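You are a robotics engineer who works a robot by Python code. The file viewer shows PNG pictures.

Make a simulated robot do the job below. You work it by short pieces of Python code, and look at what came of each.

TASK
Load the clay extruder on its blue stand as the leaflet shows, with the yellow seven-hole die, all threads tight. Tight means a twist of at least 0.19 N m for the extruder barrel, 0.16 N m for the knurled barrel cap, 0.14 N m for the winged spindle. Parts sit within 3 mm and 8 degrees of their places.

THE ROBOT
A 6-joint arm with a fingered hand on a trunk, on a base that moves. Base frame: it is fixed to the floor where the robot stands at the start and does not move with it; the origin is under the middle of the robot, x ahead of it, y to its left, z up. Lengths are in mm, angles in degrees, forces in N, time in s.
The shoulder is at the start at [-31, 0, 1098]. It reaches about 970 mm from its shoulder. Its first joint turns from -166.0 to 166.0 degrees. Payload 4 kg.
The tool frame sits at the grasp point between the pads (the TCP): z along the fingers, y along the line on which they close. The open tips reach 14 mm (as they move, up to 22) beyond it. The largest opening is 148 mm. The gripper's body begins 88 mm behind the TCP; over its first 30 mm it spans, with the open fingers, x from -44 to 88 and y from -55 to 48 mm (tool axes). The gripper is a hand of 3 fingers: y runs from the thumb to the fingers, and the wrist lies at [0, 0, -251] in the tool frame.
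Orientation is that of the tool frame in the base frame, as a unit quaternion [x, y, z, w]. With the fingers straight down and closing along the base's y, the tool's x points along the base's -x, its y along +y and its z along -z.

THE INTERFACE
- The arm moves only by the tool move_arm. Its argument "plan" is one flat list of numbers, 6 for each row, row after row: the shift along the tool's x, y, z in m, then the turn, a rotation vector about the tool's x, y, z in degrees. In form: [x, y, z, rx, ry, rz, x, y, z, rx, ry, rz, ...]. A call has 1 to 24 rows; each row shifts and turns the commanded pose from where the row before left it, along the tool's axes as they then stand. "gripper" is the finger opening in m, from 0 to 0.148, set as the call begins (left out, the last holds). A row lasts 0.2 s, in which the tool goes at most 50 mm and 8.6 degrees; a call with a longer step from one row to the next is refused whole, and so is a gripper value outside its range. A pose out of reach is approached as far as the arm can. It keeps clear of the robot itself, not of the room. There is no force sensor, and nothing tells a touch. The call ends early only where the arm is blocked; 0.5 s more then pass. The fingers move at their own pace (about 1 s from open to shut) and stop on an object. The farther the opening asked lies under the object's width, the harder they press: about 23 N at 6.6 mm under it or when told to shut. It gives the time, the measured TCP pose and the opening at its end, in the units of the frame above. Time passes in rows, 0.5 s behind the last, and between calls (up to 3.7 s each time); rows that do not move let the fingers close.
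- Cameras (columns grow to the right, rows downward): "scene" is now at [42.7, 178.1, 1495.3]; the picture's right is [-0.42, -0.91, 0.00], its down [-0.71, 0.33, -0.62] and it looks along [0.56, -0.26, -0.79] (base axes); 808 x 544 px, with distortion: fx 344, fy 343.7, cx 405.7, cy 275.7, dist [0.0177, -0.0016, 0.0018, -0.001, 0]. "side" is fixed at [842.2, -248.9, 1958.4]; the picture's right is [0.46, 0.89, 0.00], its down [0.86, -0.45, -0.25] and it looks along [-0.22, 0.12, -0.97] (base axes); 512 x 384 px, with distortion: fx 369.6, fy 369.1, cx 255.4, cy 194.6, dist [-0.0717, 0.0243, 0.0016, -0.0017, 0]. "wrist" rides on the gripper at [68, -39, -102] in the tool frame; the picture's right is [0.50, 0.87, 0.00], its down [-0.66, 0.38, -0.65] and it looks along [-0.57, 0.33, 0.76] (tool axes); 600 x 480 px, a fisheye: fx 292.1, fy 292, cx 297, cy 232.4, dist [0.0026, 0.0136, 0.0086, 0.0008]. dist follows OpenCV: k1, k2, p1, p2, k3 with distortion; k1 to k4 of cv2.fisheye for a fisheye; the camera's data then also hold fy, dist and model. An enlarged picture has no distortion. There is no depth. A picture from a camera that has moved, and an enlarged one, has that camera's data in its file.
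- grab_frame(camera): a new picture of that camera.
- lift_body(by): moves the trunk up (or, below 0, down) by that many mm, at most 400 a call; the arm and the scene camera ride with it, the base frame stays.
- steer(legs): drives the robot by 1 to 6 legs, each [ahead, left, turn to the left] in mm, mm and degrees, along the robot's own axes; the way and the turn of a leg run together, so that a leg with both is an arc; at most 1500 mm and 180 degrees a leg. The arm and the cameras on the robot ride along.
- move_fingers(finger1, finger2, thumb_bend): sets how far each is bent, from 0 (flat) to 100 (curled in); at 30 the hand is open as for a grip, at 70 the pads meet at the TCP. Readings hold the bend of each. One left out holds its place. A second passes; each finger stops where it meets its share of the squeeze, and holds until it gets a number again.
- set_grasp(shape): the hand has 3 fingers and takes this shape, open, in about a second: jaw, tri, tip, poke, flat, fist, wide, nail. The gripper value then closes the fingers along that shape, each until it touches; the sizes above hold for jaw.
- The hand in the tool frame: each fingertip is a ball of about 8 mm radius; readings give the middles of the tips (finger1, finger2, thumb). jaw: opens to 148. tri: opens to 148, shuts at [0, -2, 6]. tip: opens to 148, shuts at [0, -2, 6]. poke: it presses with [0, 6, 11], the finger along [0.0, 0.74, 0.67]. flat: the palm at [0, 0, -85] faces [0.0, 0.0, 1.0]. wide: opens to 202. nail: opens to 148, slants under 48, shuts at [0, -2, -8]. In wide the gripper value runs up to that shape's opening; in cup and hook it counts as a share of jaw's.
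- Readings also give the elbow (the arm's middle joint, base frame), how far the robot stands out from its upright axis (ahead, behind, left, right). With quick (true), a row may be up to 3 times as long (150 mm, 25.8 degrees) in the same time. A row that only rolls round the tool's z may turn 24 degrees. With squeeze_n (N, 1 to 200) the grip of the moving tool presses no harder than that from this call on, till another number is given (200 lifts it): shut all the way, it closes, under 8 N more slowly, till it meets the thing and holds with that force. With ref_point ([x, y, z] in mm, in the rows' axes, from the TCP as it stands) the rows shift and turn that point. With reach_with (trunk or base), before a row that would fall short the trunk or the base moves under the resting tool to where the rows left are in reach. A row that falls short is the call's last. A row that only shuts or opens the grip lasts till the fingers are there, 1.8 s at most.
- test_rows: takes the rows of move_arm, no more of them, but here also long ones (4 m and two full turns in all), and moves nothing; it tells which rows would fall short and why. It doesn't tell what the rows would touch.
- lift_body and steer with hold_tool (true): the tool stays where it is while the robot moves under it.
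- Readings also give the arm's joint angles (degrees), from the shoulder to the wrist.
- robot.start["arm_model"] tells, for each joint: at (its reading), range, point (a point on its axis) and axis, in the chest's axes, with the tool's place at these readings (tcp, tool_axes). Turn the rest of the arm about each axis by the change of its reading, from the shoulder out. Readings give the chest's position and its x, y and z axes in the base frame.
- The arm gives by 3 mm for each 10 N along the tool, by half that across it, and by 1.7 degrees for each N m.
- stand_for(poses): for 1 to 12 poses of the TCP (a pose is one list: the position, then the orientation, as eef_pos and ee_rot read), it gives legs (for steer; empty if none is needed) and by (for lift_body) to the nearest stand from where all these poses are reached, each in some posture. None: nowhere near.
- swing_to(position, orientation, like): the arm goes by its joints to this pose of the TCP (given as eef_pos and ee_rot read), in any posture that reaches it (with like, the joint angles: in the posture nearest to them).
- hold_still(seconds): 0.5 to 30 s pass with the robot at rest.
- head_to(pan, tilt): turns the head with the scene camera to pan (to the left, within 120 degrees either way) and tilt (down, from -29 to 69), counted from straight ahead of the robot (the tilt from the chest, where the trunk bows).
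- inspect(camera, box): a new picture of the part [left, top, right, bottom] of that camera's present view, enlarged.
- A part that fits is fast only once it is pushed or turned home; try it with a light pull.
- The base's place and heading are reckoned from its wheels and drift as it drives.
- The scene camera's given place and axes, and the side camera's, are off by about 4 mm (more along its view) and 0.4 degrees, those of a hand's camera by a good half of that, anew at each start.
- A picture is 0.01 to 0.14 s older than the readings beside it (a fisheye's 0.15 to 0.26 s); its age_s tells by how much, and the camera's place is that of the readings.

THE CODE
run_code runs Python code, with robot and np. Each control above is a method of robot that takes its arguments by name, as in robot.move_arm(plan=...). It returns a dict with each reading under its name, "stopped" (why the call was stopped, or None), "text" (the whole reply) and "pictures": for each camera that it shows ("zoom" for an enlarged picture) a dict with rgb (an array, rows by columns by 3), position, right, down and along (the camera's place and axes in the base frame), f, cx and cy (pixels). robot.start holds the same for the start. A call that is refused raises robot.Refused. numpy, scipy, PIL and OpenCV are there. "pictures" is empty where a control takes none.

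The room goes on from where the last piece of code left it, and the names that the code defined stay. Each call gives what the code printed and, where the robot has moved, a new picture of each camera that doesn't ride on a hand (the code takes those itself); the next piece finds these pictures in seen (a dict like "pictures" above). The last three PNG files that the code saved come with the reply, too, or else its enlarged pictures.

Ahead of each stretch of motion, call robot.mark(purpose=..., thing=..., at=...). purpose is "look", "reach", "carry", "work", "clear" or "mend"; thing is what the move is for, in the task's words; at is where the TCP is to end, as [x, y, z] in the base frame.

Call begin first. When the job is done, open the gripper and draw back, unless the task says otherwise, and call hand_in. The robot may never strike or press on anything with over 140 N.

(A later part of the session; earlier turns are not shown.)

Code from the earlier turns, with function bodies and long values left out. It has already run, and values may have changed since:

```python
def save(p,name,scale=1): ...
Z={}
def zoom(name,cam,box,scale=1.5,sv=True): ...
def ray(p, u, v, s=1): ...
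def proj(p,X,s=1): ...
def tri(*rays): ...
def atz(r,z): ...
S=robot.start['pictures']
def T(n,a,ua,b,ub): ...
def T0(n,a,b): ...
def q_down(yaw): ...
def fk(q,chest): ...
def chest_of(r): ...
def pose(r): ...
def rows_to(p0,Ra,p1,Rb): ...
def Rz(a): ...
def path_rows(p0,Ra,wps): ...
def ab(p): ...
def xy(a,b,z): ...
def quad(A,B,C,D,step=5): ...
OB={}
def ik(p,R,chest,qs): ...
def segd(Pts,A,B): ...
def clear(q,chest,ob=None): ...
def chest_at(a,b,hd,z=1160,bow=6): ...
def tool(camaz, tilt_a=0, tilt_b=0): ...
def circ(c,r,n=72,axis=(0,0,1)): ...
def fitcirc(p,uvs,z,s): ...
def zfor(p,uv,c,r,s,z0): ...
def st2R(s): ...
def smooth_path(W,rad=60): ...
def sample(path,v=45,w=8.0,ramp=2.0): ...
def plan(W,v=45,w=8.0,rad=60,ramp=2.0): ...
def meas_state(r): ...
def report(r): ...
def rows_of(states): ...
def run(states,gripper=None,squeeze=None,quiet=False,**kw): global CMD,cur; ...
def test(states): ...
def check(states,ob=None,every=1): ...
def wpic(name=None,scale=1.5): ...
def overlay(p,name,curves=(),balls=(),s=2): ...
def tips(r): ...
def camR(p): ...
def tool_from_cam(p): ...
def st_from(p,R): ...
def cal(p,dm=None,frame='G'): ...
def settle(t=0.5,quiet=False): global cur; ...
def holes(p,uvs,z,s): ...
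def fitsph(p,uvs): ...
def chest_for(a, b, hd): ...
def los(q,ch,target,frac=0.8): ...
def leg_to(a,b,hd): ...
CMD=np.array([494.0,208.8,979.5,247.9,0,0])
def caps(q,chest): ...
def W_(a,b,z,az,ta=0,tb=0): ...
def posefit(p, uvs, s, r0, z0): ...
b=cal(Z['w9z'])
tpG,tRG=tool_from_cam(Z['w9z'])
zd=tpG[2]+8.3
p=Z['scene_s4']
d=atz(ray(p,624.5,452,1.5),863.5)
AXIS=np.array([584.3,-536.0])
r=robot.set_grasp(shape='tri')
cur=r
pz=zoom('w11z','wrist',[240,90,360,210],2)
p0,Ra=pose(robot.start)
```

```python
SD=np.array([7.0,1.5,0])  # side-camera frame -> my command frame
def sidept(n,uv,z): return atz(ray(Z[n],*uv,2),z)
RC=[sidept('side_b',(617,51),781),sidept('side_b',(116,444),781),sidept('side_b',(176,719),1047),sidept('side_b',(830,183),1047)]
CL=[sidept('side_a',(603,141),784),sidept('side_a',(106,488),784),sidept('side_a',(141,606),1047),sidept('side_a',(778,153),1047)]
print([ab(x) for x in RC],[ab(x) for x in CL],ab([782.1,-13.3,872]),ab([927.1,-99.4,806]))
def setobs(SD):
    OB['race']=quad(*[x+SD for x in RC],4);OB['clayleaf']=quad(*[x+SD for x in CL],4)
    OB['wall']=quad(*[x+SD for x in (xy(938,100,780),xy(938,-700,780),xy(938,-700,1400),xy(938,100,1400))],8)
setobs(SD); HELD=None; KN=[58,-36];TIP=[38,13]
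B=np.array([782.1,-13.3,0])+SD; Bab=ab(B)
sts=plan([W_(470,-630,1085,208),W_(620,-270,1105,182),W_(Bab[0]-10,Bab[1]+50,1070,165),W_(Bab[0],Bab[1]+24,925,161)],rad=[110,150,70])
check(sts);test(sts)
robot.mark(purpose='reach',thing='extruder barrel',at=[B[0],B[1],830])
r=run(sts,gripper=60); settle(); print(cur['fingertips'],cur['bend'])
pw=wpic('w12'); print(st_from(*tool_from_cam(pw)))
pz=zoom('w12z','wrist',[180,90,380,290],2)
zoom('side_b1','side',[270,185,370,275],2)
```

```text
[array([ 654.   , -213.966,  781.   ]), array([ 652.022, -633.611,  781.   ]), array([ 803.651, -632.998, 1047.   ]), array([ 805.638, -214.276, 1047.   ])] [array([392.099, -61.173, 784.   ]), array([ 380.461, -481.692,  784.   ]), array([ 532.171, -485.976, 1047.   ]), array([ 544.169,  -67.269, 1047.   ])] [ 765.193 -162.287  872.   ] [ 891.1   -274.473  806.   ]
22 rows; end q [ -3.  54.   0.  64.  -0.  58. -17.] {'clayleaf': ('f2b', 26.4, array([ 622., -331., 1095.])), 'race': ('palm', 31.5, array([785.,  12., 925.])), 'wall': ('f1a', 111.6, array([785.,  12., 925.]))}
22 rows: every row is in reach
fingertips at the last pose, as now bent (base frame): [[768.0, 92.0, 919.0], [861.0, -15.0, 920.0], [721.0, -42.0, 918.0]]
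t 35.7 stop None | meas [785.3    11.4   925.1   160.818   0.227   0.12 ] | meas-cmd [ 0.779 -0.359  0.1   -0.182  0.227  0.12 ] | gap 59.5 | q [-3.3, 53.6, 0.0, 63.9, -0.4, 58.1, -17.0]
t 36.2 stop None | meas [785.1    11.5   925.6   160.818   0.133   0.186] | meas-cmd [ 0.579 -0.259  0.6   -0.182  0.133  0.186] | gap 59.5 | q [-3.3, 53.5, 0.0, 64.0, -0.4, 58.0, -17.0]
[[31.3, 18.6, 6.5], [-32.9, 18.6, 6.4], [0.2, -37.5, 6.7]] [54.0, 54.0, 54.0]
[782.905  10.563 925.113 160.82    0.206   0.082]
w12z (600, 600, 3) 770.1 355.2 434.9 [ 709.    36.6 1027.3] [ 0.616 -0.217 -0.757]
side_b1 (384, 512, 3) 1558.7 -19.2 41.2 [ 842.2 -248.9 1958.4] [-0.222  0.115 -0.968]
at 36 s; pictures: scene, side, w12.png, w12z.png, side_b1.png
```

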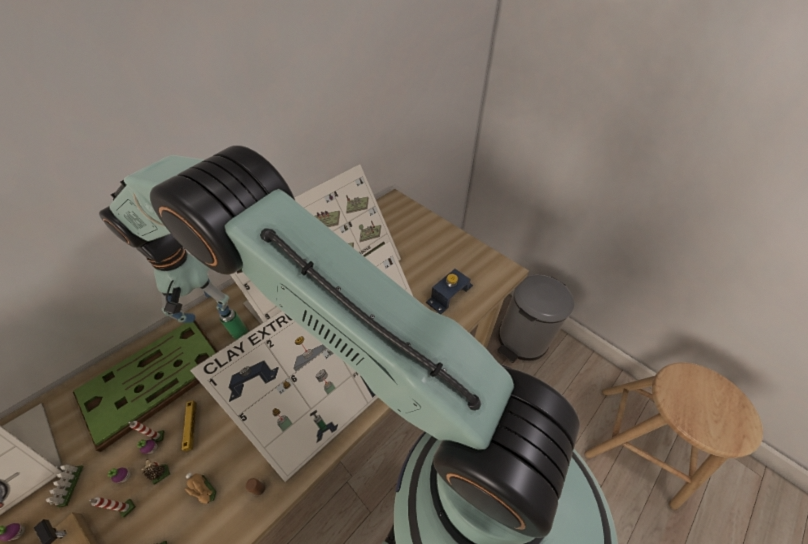

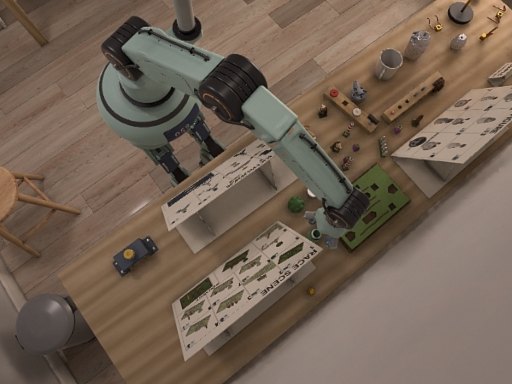

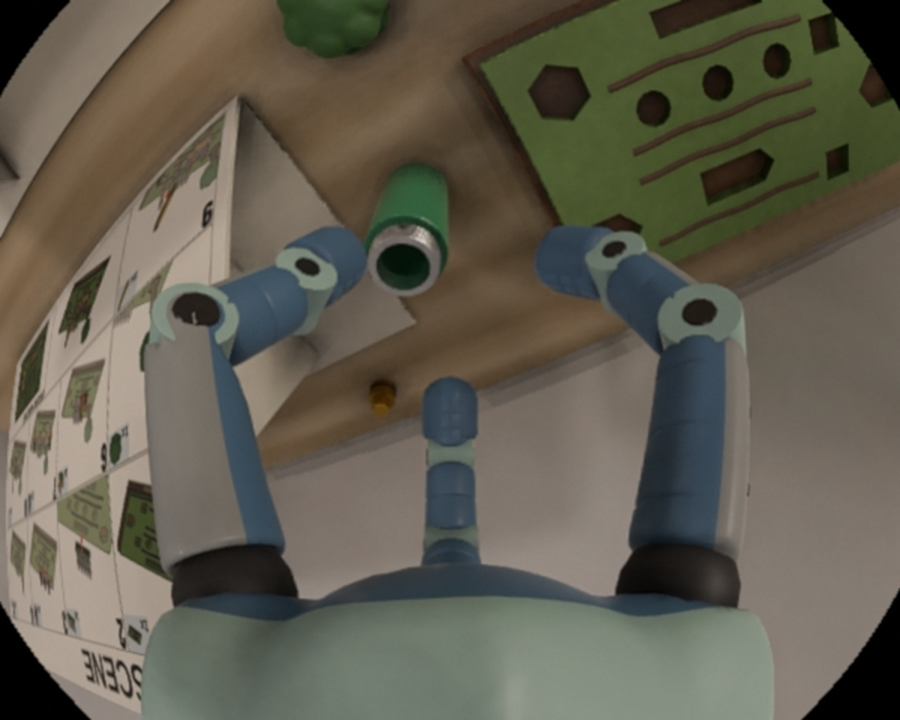

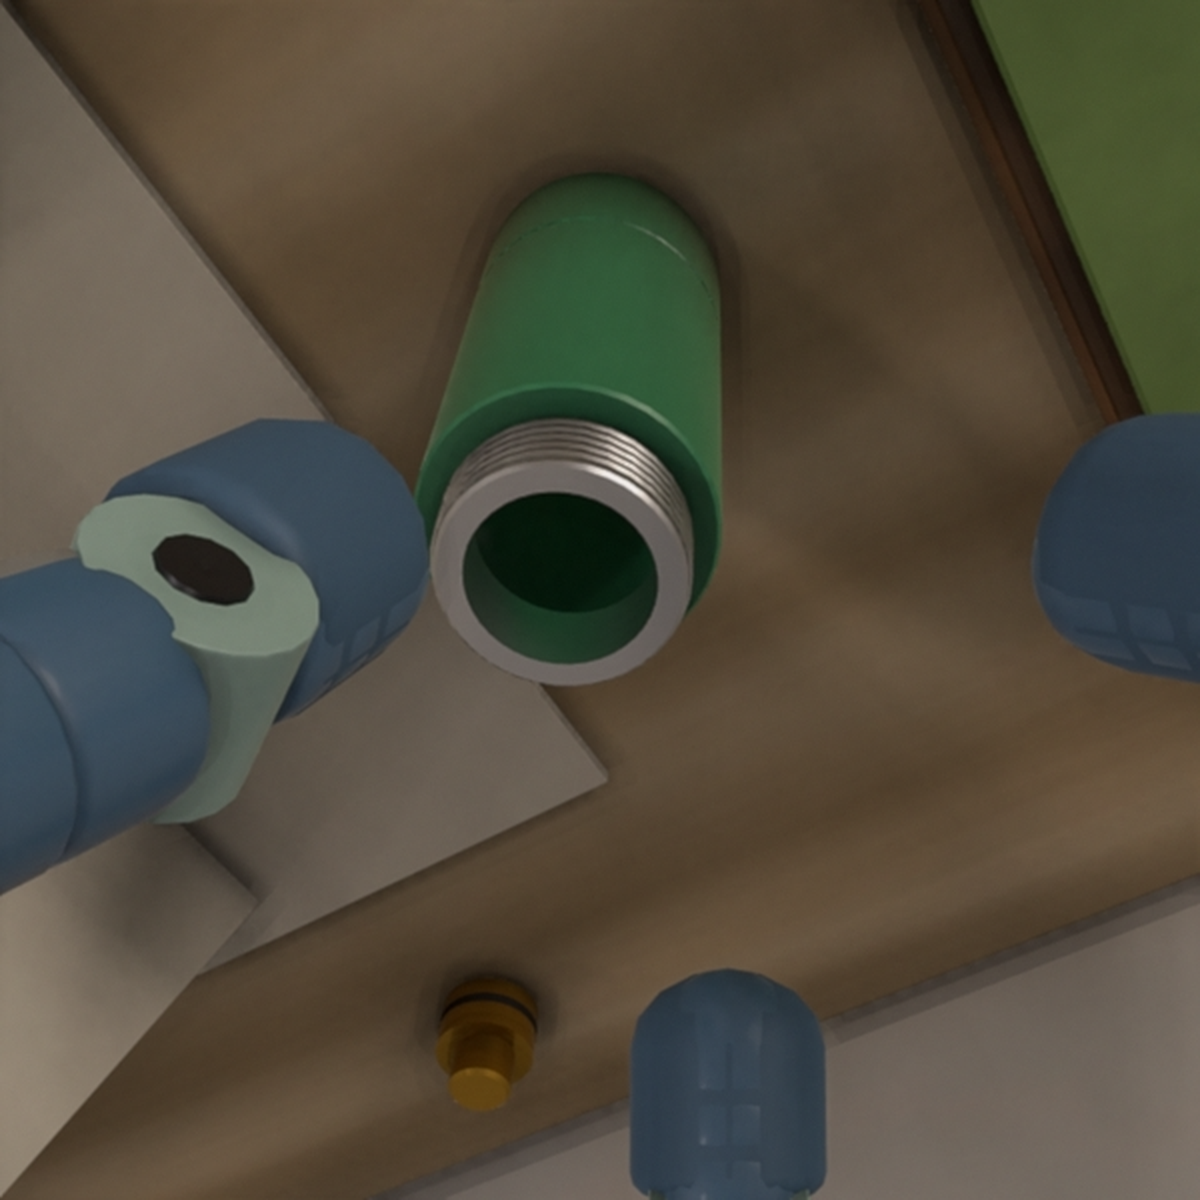

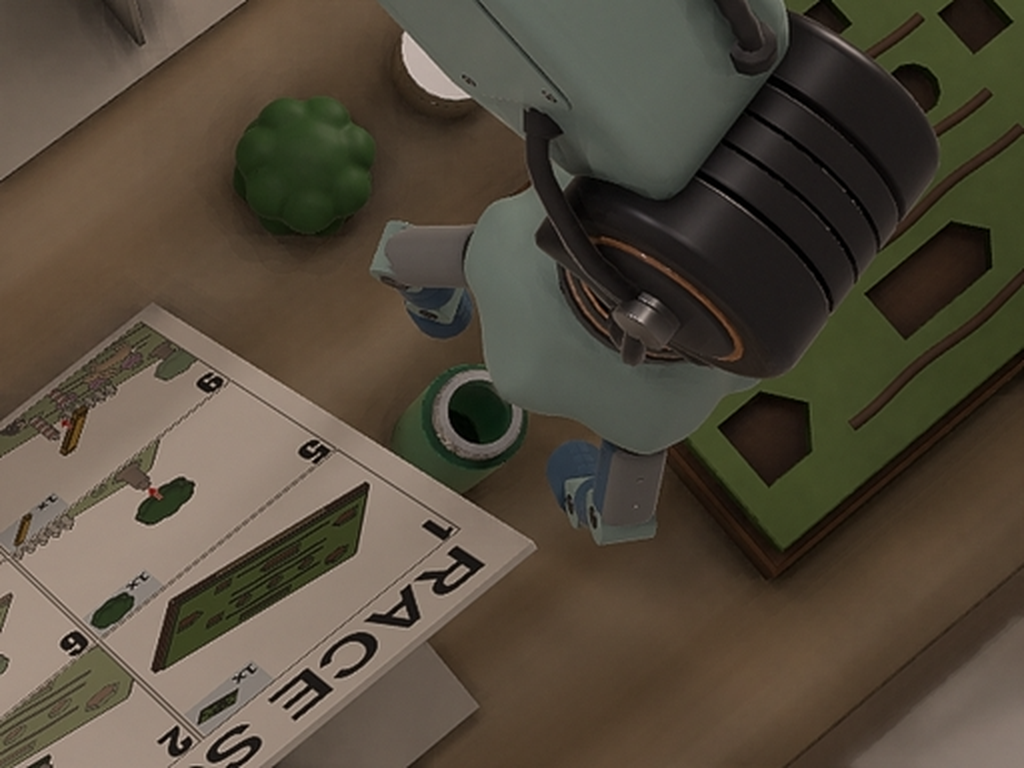

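```python
b=cal(Z['w12z']); tpG,tRG=tool_from_cam(Z['w12z']); print(tpG,CMD)
for z in (870,872,874):
    print(z,fitcirc(b,[(462,575),(490,517),(560,492),(630,518),(658,580),(632,640),(565,663),(495,638)],z,2),fitcirc(b,[(431,572),(560,459),(693,580),(566,685)],z,2))
k=fitcirc(b,[(462,575),(490,517),(560,492),(630,518),(658,580),(632,640),(565,663),(495,638)],872,2)[0]
print('shoulder',fitcirc(b,[(417,500),(470,415),(565,383),(670,420),(722,520),(700,595)],861,2))
print('base',fitcirc(b,[(495,240),(540,190),(600,172),(670,198),(715,265)],780,2))
print('piston',atz(ray(b,480,1088,2),806),'leafbase corner',ab(atz(ray(b,608,778,2),782)),ab(sidept('side_b',(800,274),782)),'rib',ab(atz(ray(b,257,901,2),782)))
print('table back',ab(atz(ray(b,1200,872,2),780)),ab(atz(ray(b,835,1012,2),780)),ab(atz(ray(b,400,1188,2),780)))
w=cal(Z['w12']); print('race BL',ab(atz(ray(w,239,96,1.5),781)))
def knuckle(p,uv,s,ang,off):
    o,d=ray(cal(p,frame='T'),*uv,s); e=np.array([np.cos(np.radians(ang)),np.sin(np.radians(ang)),0]); n=np.array([-e[1],e[0],0])
    if o@n<0: n=-n
    X=o+d*(off-o@n)/(d@n); return X@e,X[2]
print('knuckle',knuckle(Z['w12'],(197,308),1.5,270,9.5),knuckle(Z['w12'],(699,312),1.5,30,9.5),'2nd',knuckle(Z['w12'],(308,267),1.5,270,8.5),knuckle(Z['w12'],(614,249),1.5,30,8.5))
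print('open',knuckle(S['wrist'],(168,309),1.5,270,9.5),knuckle(S['wrist'],(738,311),1.5,30,9.5),'nail',knuckle(Z['w1'],(187,308),1.5,270,9.5),knuckle(Z['w1'],(723,311),1.5,30,9.5))
```

```text
[782.905  10.563 925.113] [784.521  11.759 925.    161.      0.      0.   ]
870 (array([788.157, -11.628,  11.519]), np.float64(0.2420738603360313)) (array([787.832, -11.352,  15.25 ]), np.float64(0.16465932434006625))
872 (array([787.135, -11.032,  11.375]), np.float64(0.2390471735146278)) (array([786.814, -10.759,  15.059]), np.float64(0.16260056478379248))
874 (array([786.112, -10.436,  11.231]), np.float64(0.2360204885435735)) (array([785.795, -10.166,  14.869]), np.float64(0.16054180484685077))
shoulder (array([786.401, -10.378,  18.368]), np.float64(0.3180597813881292))
base (array([787.698, -11.558,  18.779]), np.float64(0.17075406992758957))
piston [931.523 -96.491 806.   ] leafbase corner [ 853.044 -213.182  782.   ] [ 846.397 -214.102  782.   ] rib [ 843.152 -297.081  782.   ]
table back [ 939.108 -117.955  780.   ] [ 938.341 -205.322  780.   ] [ 940.279 -333.706  780.   ]
race BL [ 661.179 -214.328  781.   ]
knuckle (np.float64(61.023897925027796), np.float64(-44.27935463242278)) (np.float64(59.364392103901736), np.float64(-44.364068760493275)) 2nd (np.float64(44.812607386500574), np.float64(-15.537770565397977)) (np.float64(51.527741304522266), np.float64(-11.665867739060417))
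open (np.float64(65.7231139870323), np.float64(-47.57882660481159)) (np.float64(66.04093313792373), np.float64(-48.24656546178735)) nail (np.float64(62.7002004844161), np.float64(-45.34920162152923)) (np.float64(63.5406482455495), np.float64(-46.679293182827394))
at 36 s; pictures: none, as the robot has not moved
```

```python
SD=np.array([7.5,3.0,0]); setobs(SD); KN=[60,-44]; TIP=[38,6]
Bc=np.array([788.8,-9.9,0]); Bab=ab(Bc)
sts=plan([W_(Bab[0],Bab[1]+13,868,161),W_(Bab[0],Bab[1]+2,838,161),W_(Bab[0],Bab[1],828,161)],v=22,rad=15,ramp=1.5)
check(sts)
r=run(sts); settle()
pz=zoom('w13z','wrist',[190,140,410,360],2); print(tool_from_cam(pz)[0])
overlay(cal(pz,frame='T'),'o.png',curves=[circ([0,0,-44],11.4),circ([0,0,-44],15),circ([0,0,-33],18.5),circ([0,0,48],18.5)])
zoom('side_b2','side',[280,195,355,260],2)
```

```text
7 rows; end q [ -1.  62.   0.  63.  -0.  50. -19.] {'clayleaf': ('fore', 120.3, array([789., -10., 828.])), 'race': ('palm', 5.3, array([789., -10., 828.])), 'wall': ('f1a', 110.6, array([785.,  11., 919.]))}
t 37.9 stop None | meas [788.4    -9.8   827.9   160.818   0.227   0.12 ] | meas-cmd [-0.4    0.1   -0.1   -0.182  0.227  0.12 ] | gap 59.5 | q [-1.5, 62.4, 0.0, 63.4, -0.3, 49.7, -18.9]
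t 38.4 stop None | meas [788.2    -9.6   828.2   160.818   0.133   0.186] | meas-cmd [-0.6    0.3    0.2   -0.182  0.133  0.186] | gap 59.5 | q [-1.5, 62.3, 0.0, 63.5, -0.3, 49.6, -18.9]
w13z (600, 600, 3) 708.7 290.8 247.4 [713.6  15.4 930.7] [ 0.617 -0.216 -0.757]
[787.564 -10.504 828.522]
side_b2 (384, 512, 3) 2162.6 -110.0 -2.1 [ 842.2 -248.9 1958.4] [-0.222  0.115 -0.968]
at 38 s; pictures: scene, side, w13z.png, o.png, side_b2.png
```

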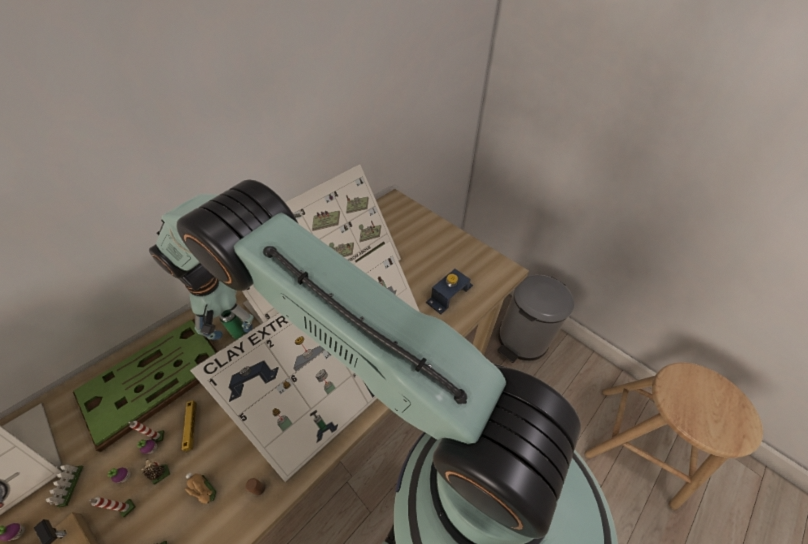

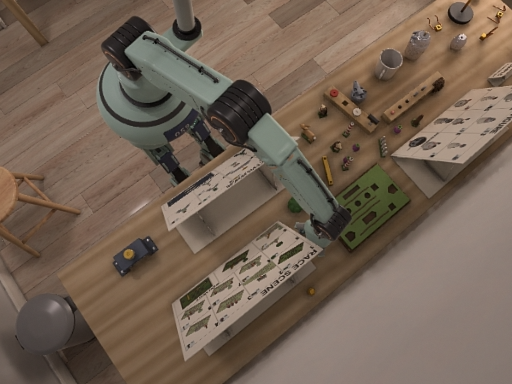

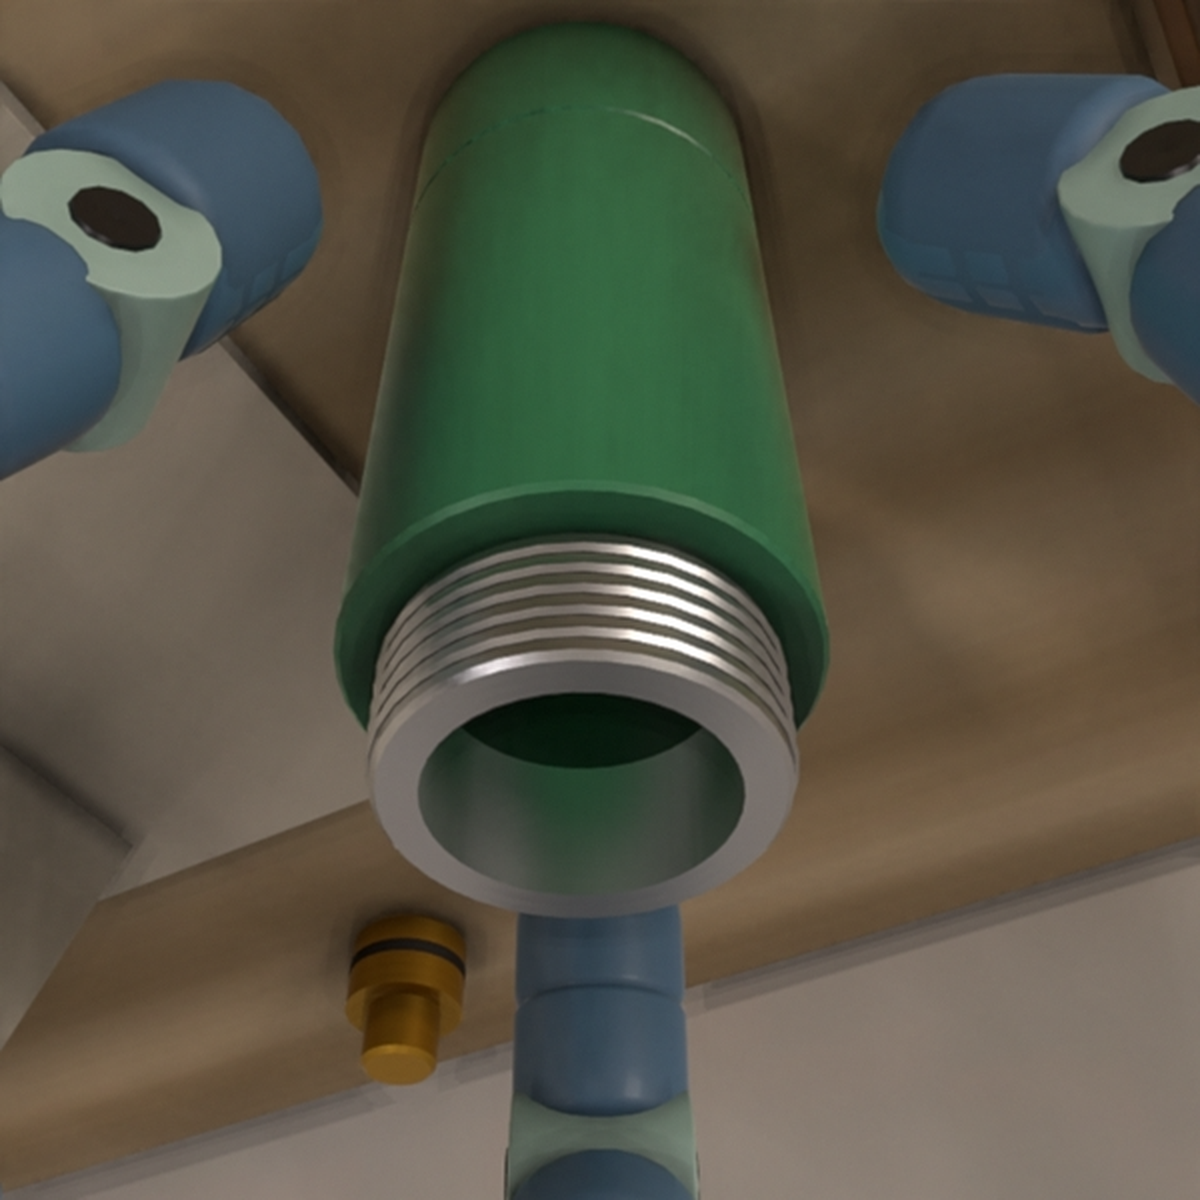

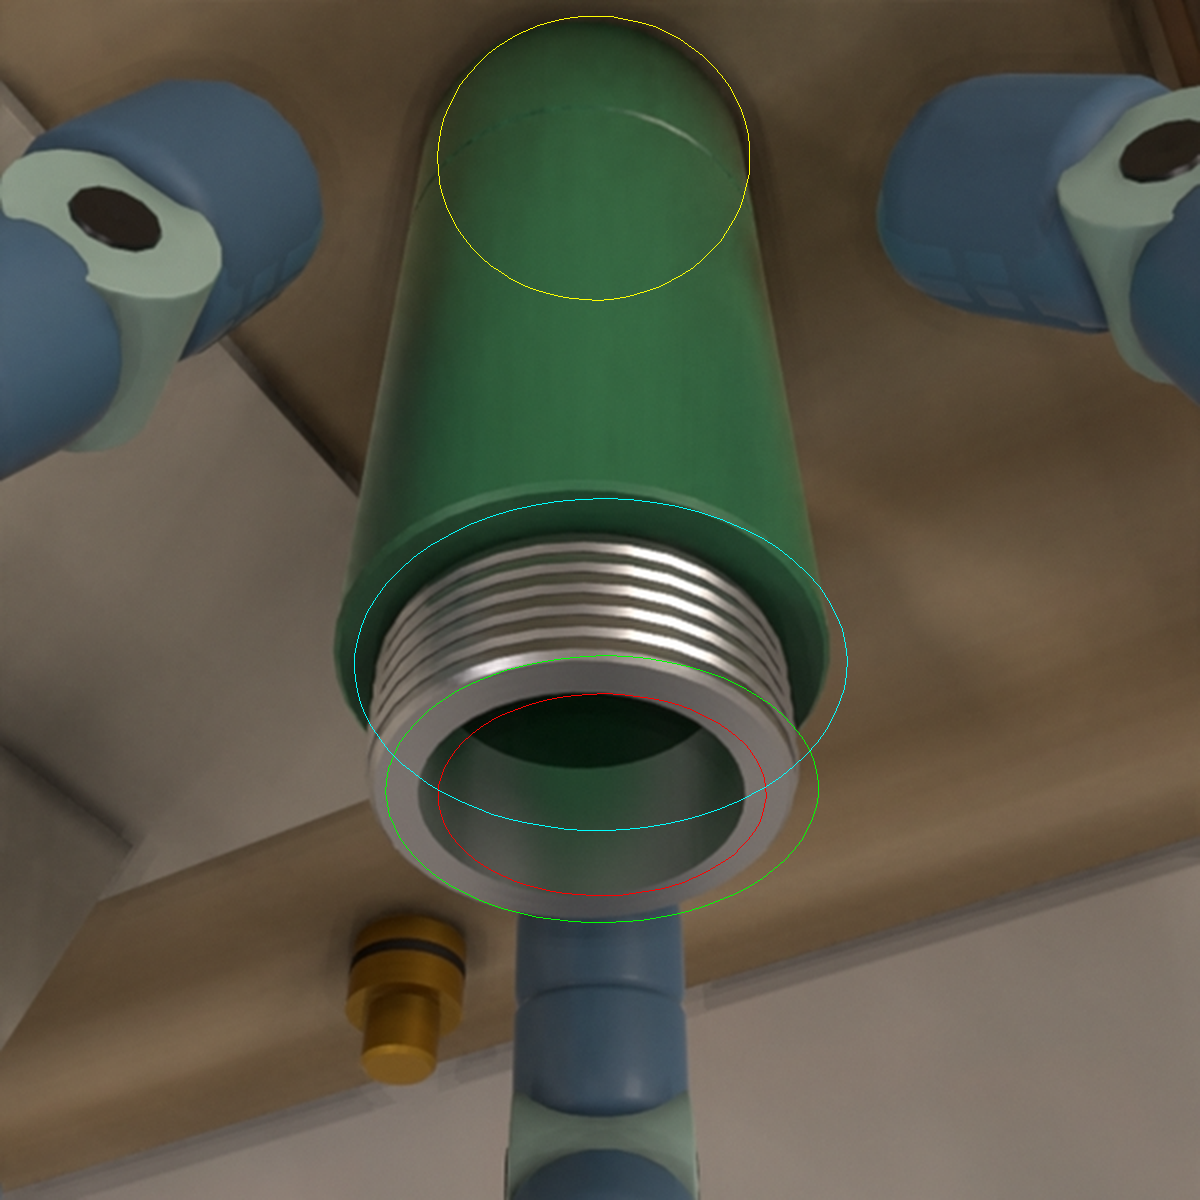

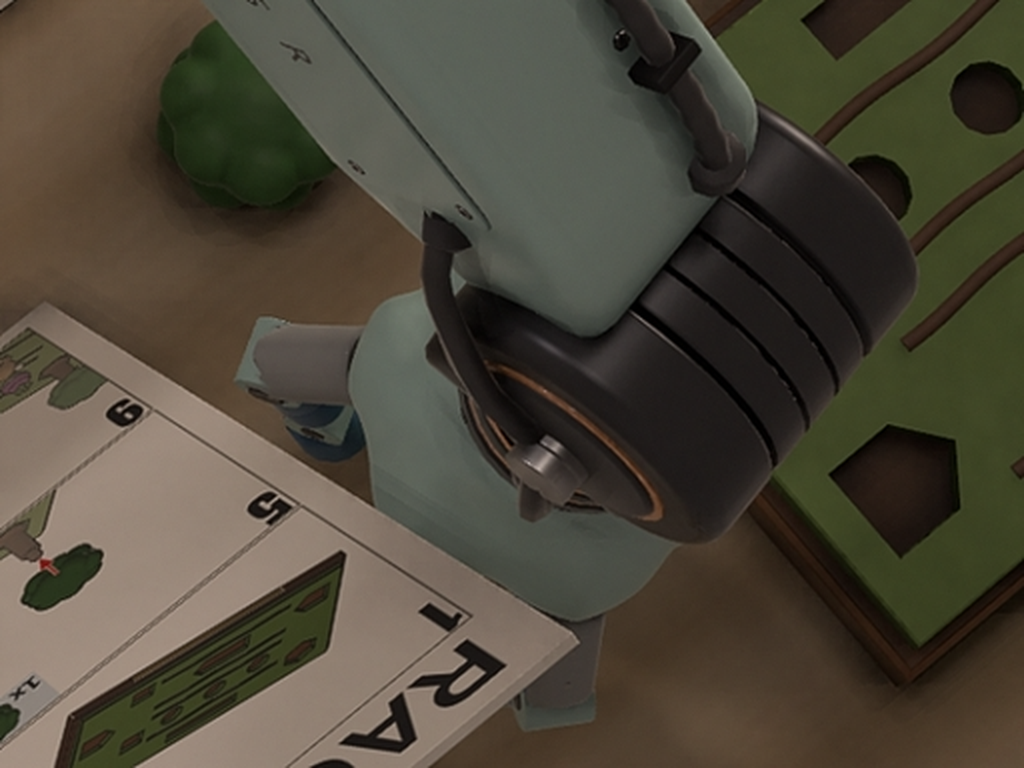

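```python
print('piston',tri(ray(cal(Z['w12z']),480,1088,2),ray(cal(Z['w13z']),398,1064,2)),atz(ray(cal(Z['w13z']),398,1064,2),806))
r=run([[788.4,-11.2,828,161,0,0]]*5,gripper=0,squeeze=15); settle(); print(cur['fingertips'],cur['bend'])
pz=zoom('w14z','wrist',[190,140,410,360],sv=False); print(tool_from_cam(pz)[0])
overlay(cal(pz,frame='T'),'o.png',curves=[circ([0,0,-44],11.4),circ([0,0,-44],15),circ([0,0,-32],18.5),circ([0,0,48],18.5)])
```

```text
piston (array([929.843, -95.942, 807.599]), [0.39, 0.39]) [932.602 -97.772 806.   ]
t 39.9 stop None | meas [788.4   -11.9   828.3   160.818   0.16    0.027] | meas-cmd [ 0.    -0.7    0.3   -0.182  0.16   0.027] | gap 32.3 | q [-1.5, 62.1, 0.0, 63.8, -0.3, 49.5, -18.9]
t 40.4 stop None | meas [788.6   -12.1   827.9   160.818   0.16    0.027] | meas-cmd [ 0.2   -0.9   -0.1   -0.182  0.16   0.027] | gap 33.5 | q [-1.5, 62.2, 0.0, 63.8, -0.3, 49.5, -18.9]
[[19.6, 12.0, 6.2], [-21.2, 12.8, 5.5], [0.7, -22.6, 5.7]] [62.0, 61.0, 61.0]
w14z (600, 600, 3) 708.7 290.8 247.4 [713.8  14.5 930.4] [ 0.616 -0.216 -0.757]
[787.728 -11.422 828.201]
at 40 s; pictures: scene, side, o.png
```

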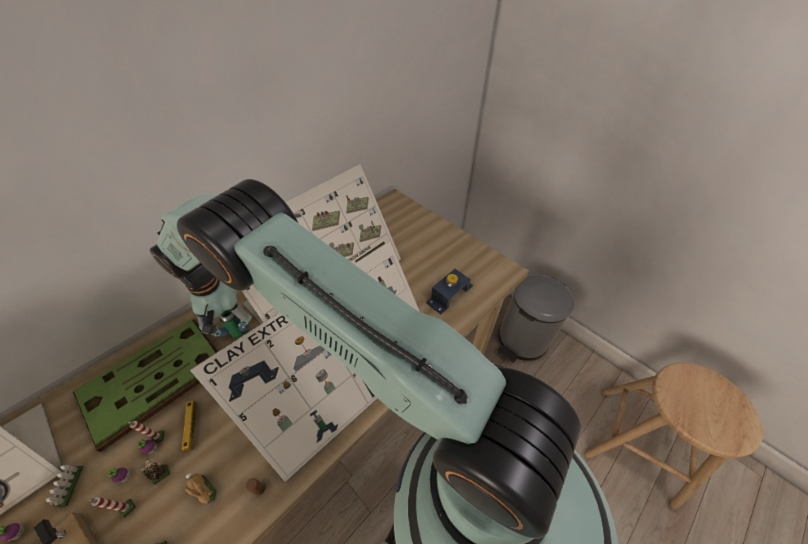

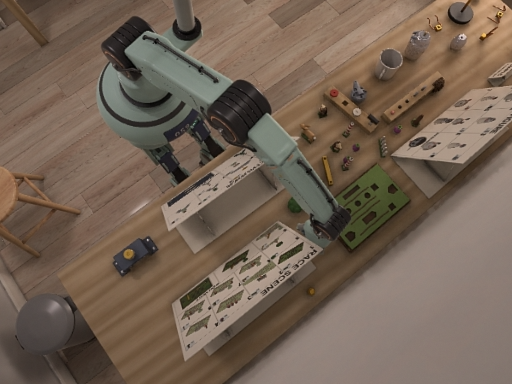

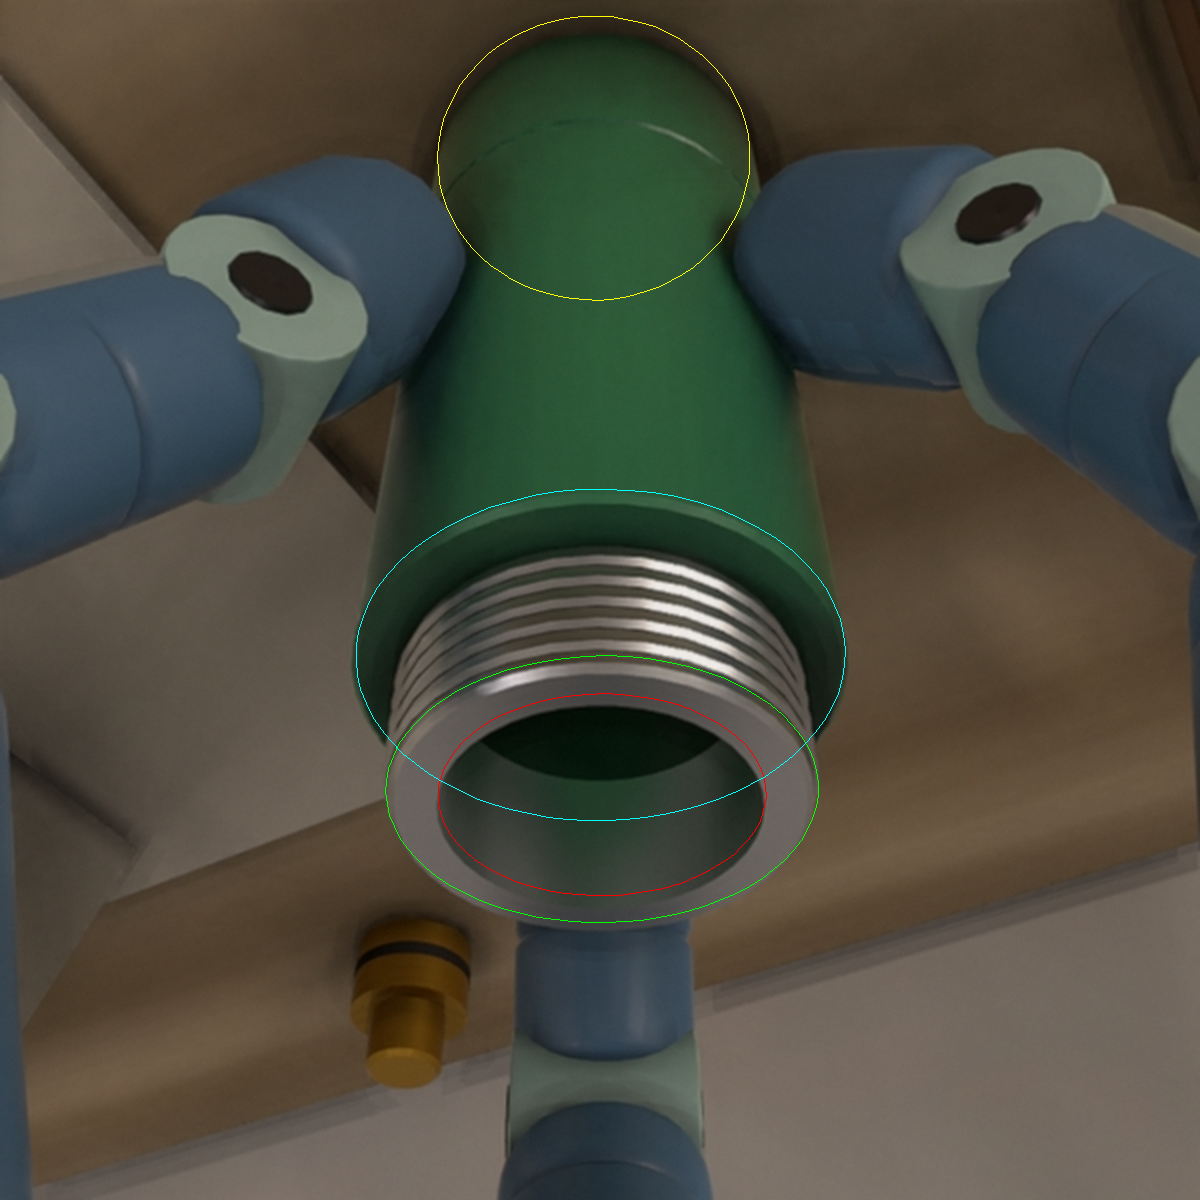

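```python
HELD=[-30,32,24]; KN=[56,-43]; TIP=[24,6]
Bab=ab(CMD[:3])
a1=plan([W_(Bab[0],Bab[1]+3,838,161),W_(Bab[0]-5,Bab[1]+32,880,161),W_(Bab[0]-50,Bab[1]+50,1115,172),W_(560,-330,1135,208),W_(468,-610,1120,236),[AXIS[0],AXIS[1],1010,244,0,0],[AXIS[0],AXIS[1],915,244,0,0]],rad=[8,30,90,120,70,40],v=48,ramp=2.5)
check(a1);test(a1)
robot.mark(purpose='carry',thing='extruder barrel',at=[AXIS[0],AXIS[1],885])
r=run(a1); settle(); print(cur['fingertips'])
pz=zoom('w15z','wrist',[190,110,410,350],sv=False); print(tool_from_cam(pz)[0])
overlay(cal(pz,frame='T'),'o.png',curves=[circ([0,0,-44],11.4),circ([0,0,-44],15),circ([0,0,-32],18.5),circ([0,0,48],18.5)])
zoom('scene_s7','scene',[425,235,480,295],1.5)
```

```text
24 rows; end q [  56.   36.    0.  107.    7.   34. -166.] {'clayleaf': ('held', 27.9, array([ 606., -284., 1131.])), 'race': ('palm', 6.2, array([788.,  -8., 837.])), 'wall': ('f1a', 114.9, array([788.,  -8., 837.]))}
24 rows: every row is in reach
fingertips at the last pose, as now bent (base frame): [[559.0, -538.0, 910.0], [592.0, -513.0, 911.0], [595.0, -555.0, 910.0]]
t 45.6 stop None | meas [ 581.7   -535.1    914.1    244.079    0.       0.   ] | meas-cmd [-2.6    0.9   -0.9    0.079  0.     0.   ] | gap 32.6 | q [56.4, 35.9, 0.0, 107.8, 6.9, 33.9, -165.8]
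t 46.1 stop None | meas [ 581.6   -535.     914.3    244.079    0.       0.   ] | meas-cmd [-2.7    1.    -0.7    0.079  0.     0.   ] | gap 32.6 | q [56.4, 35.9, 0.0, 107.8, 6.9, 33.9, -165.8]
[[19.6, 12.0, 6.2], [-20.8, 12.3, 5.4], [0.7, -22.6, 5.7]]
w15z (600, 600, 3) 652.9 291.5 306.7 [ 544.5 -605.9 1017.6] [ 0.286  0.587 -0.758]
[ 578.803 -535.515  915.368]
scene_s7 (545, 808, 3) 3121.2 -20.9 369.9 [ 159.7 -104.2 1562. ] [ 0.529 -0.366 -0.766]
at 46 s; pictures: scene, side, o.png, scene_s7.png
```

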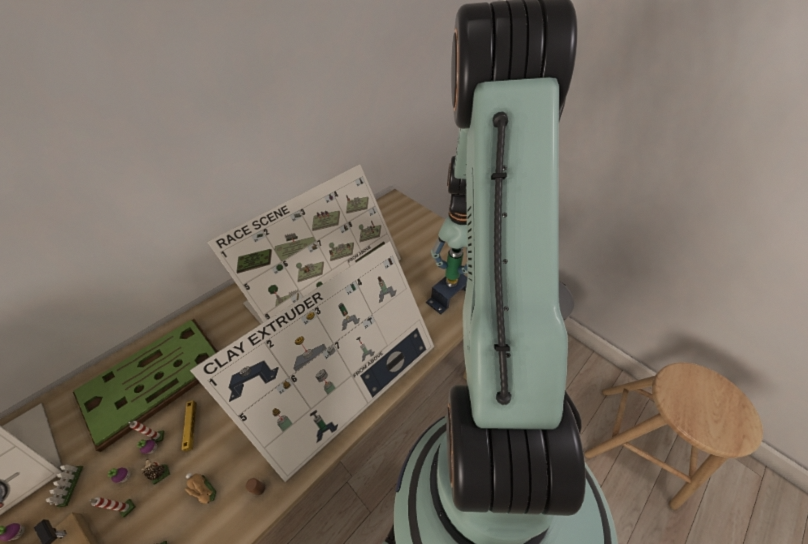

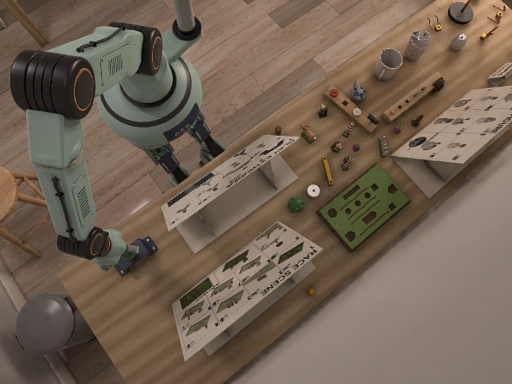

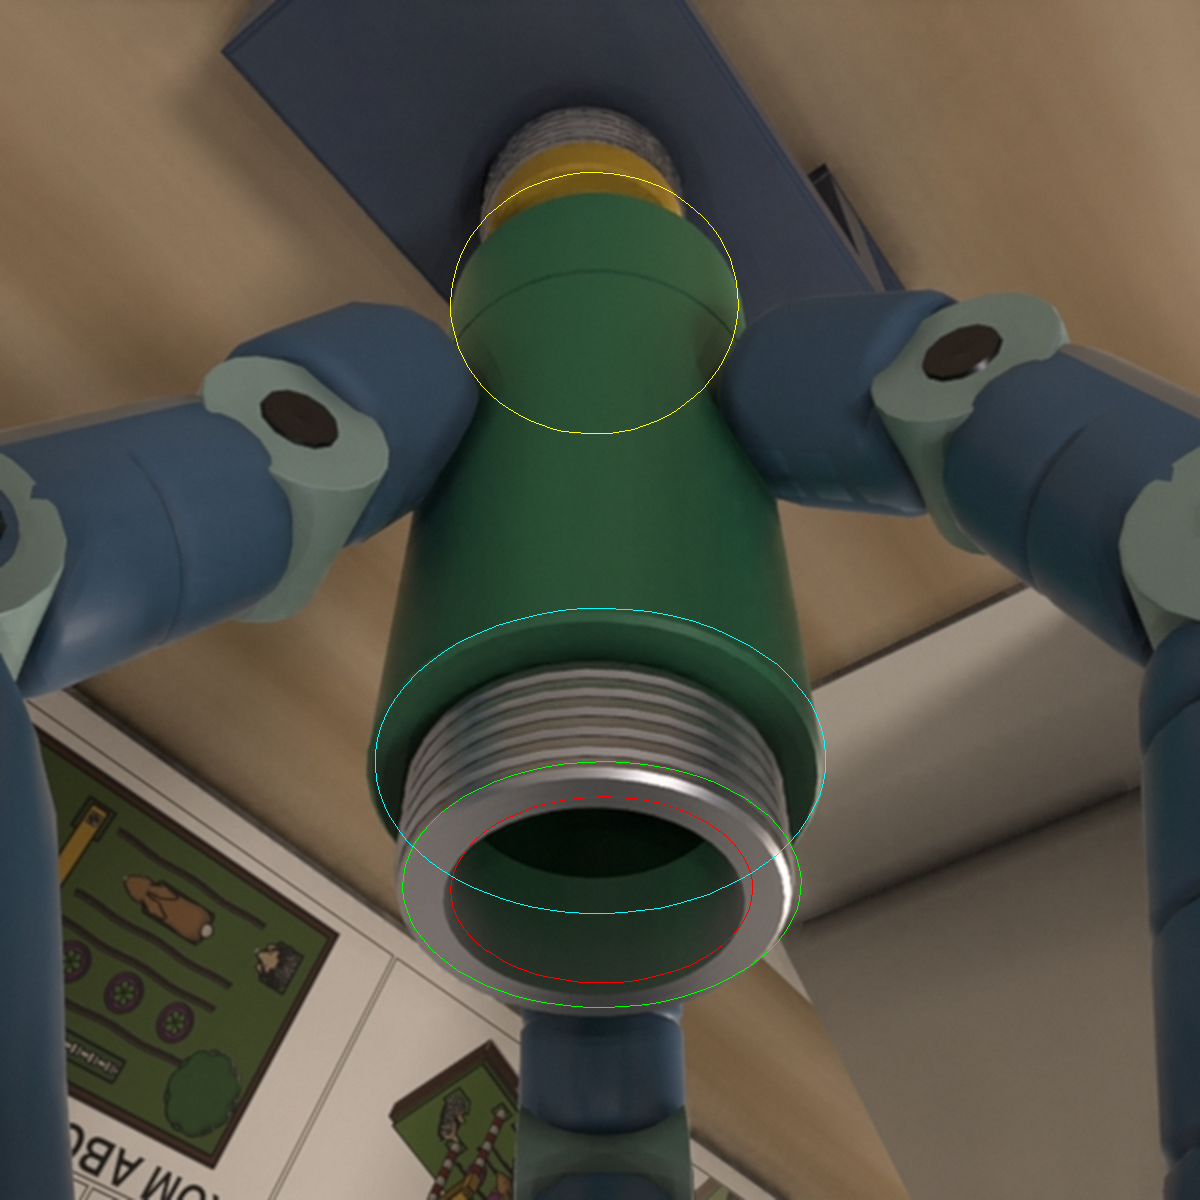

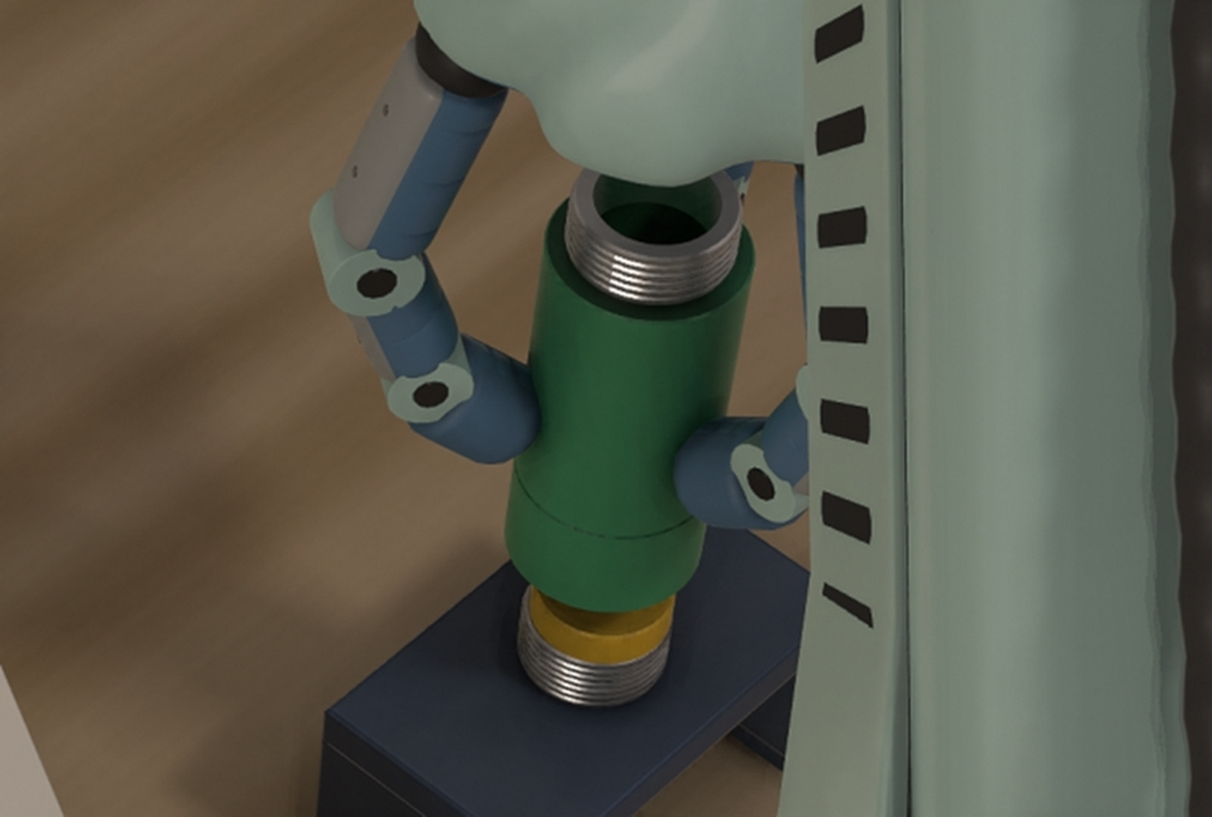

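```python
zoom('w15b','wrist',[255,115,345,205],2)
zoom('scene_s8','scene',[436,262,468,290],1.5)
```

```text
w15b (600, 600, 3) 1793.0 280.2 768.8 [ 544.5 -605.9 1017.6] [ 0.286  0.587 -0.758]
scene_s8 (545, 808, 3) 5442.0 -328.4 268.0 [ 159.7 -104.2 1562. ] [ 0.529 -0.366 -0.766]
at 46 s; pictures: w15b.png, scene_s8.png
```

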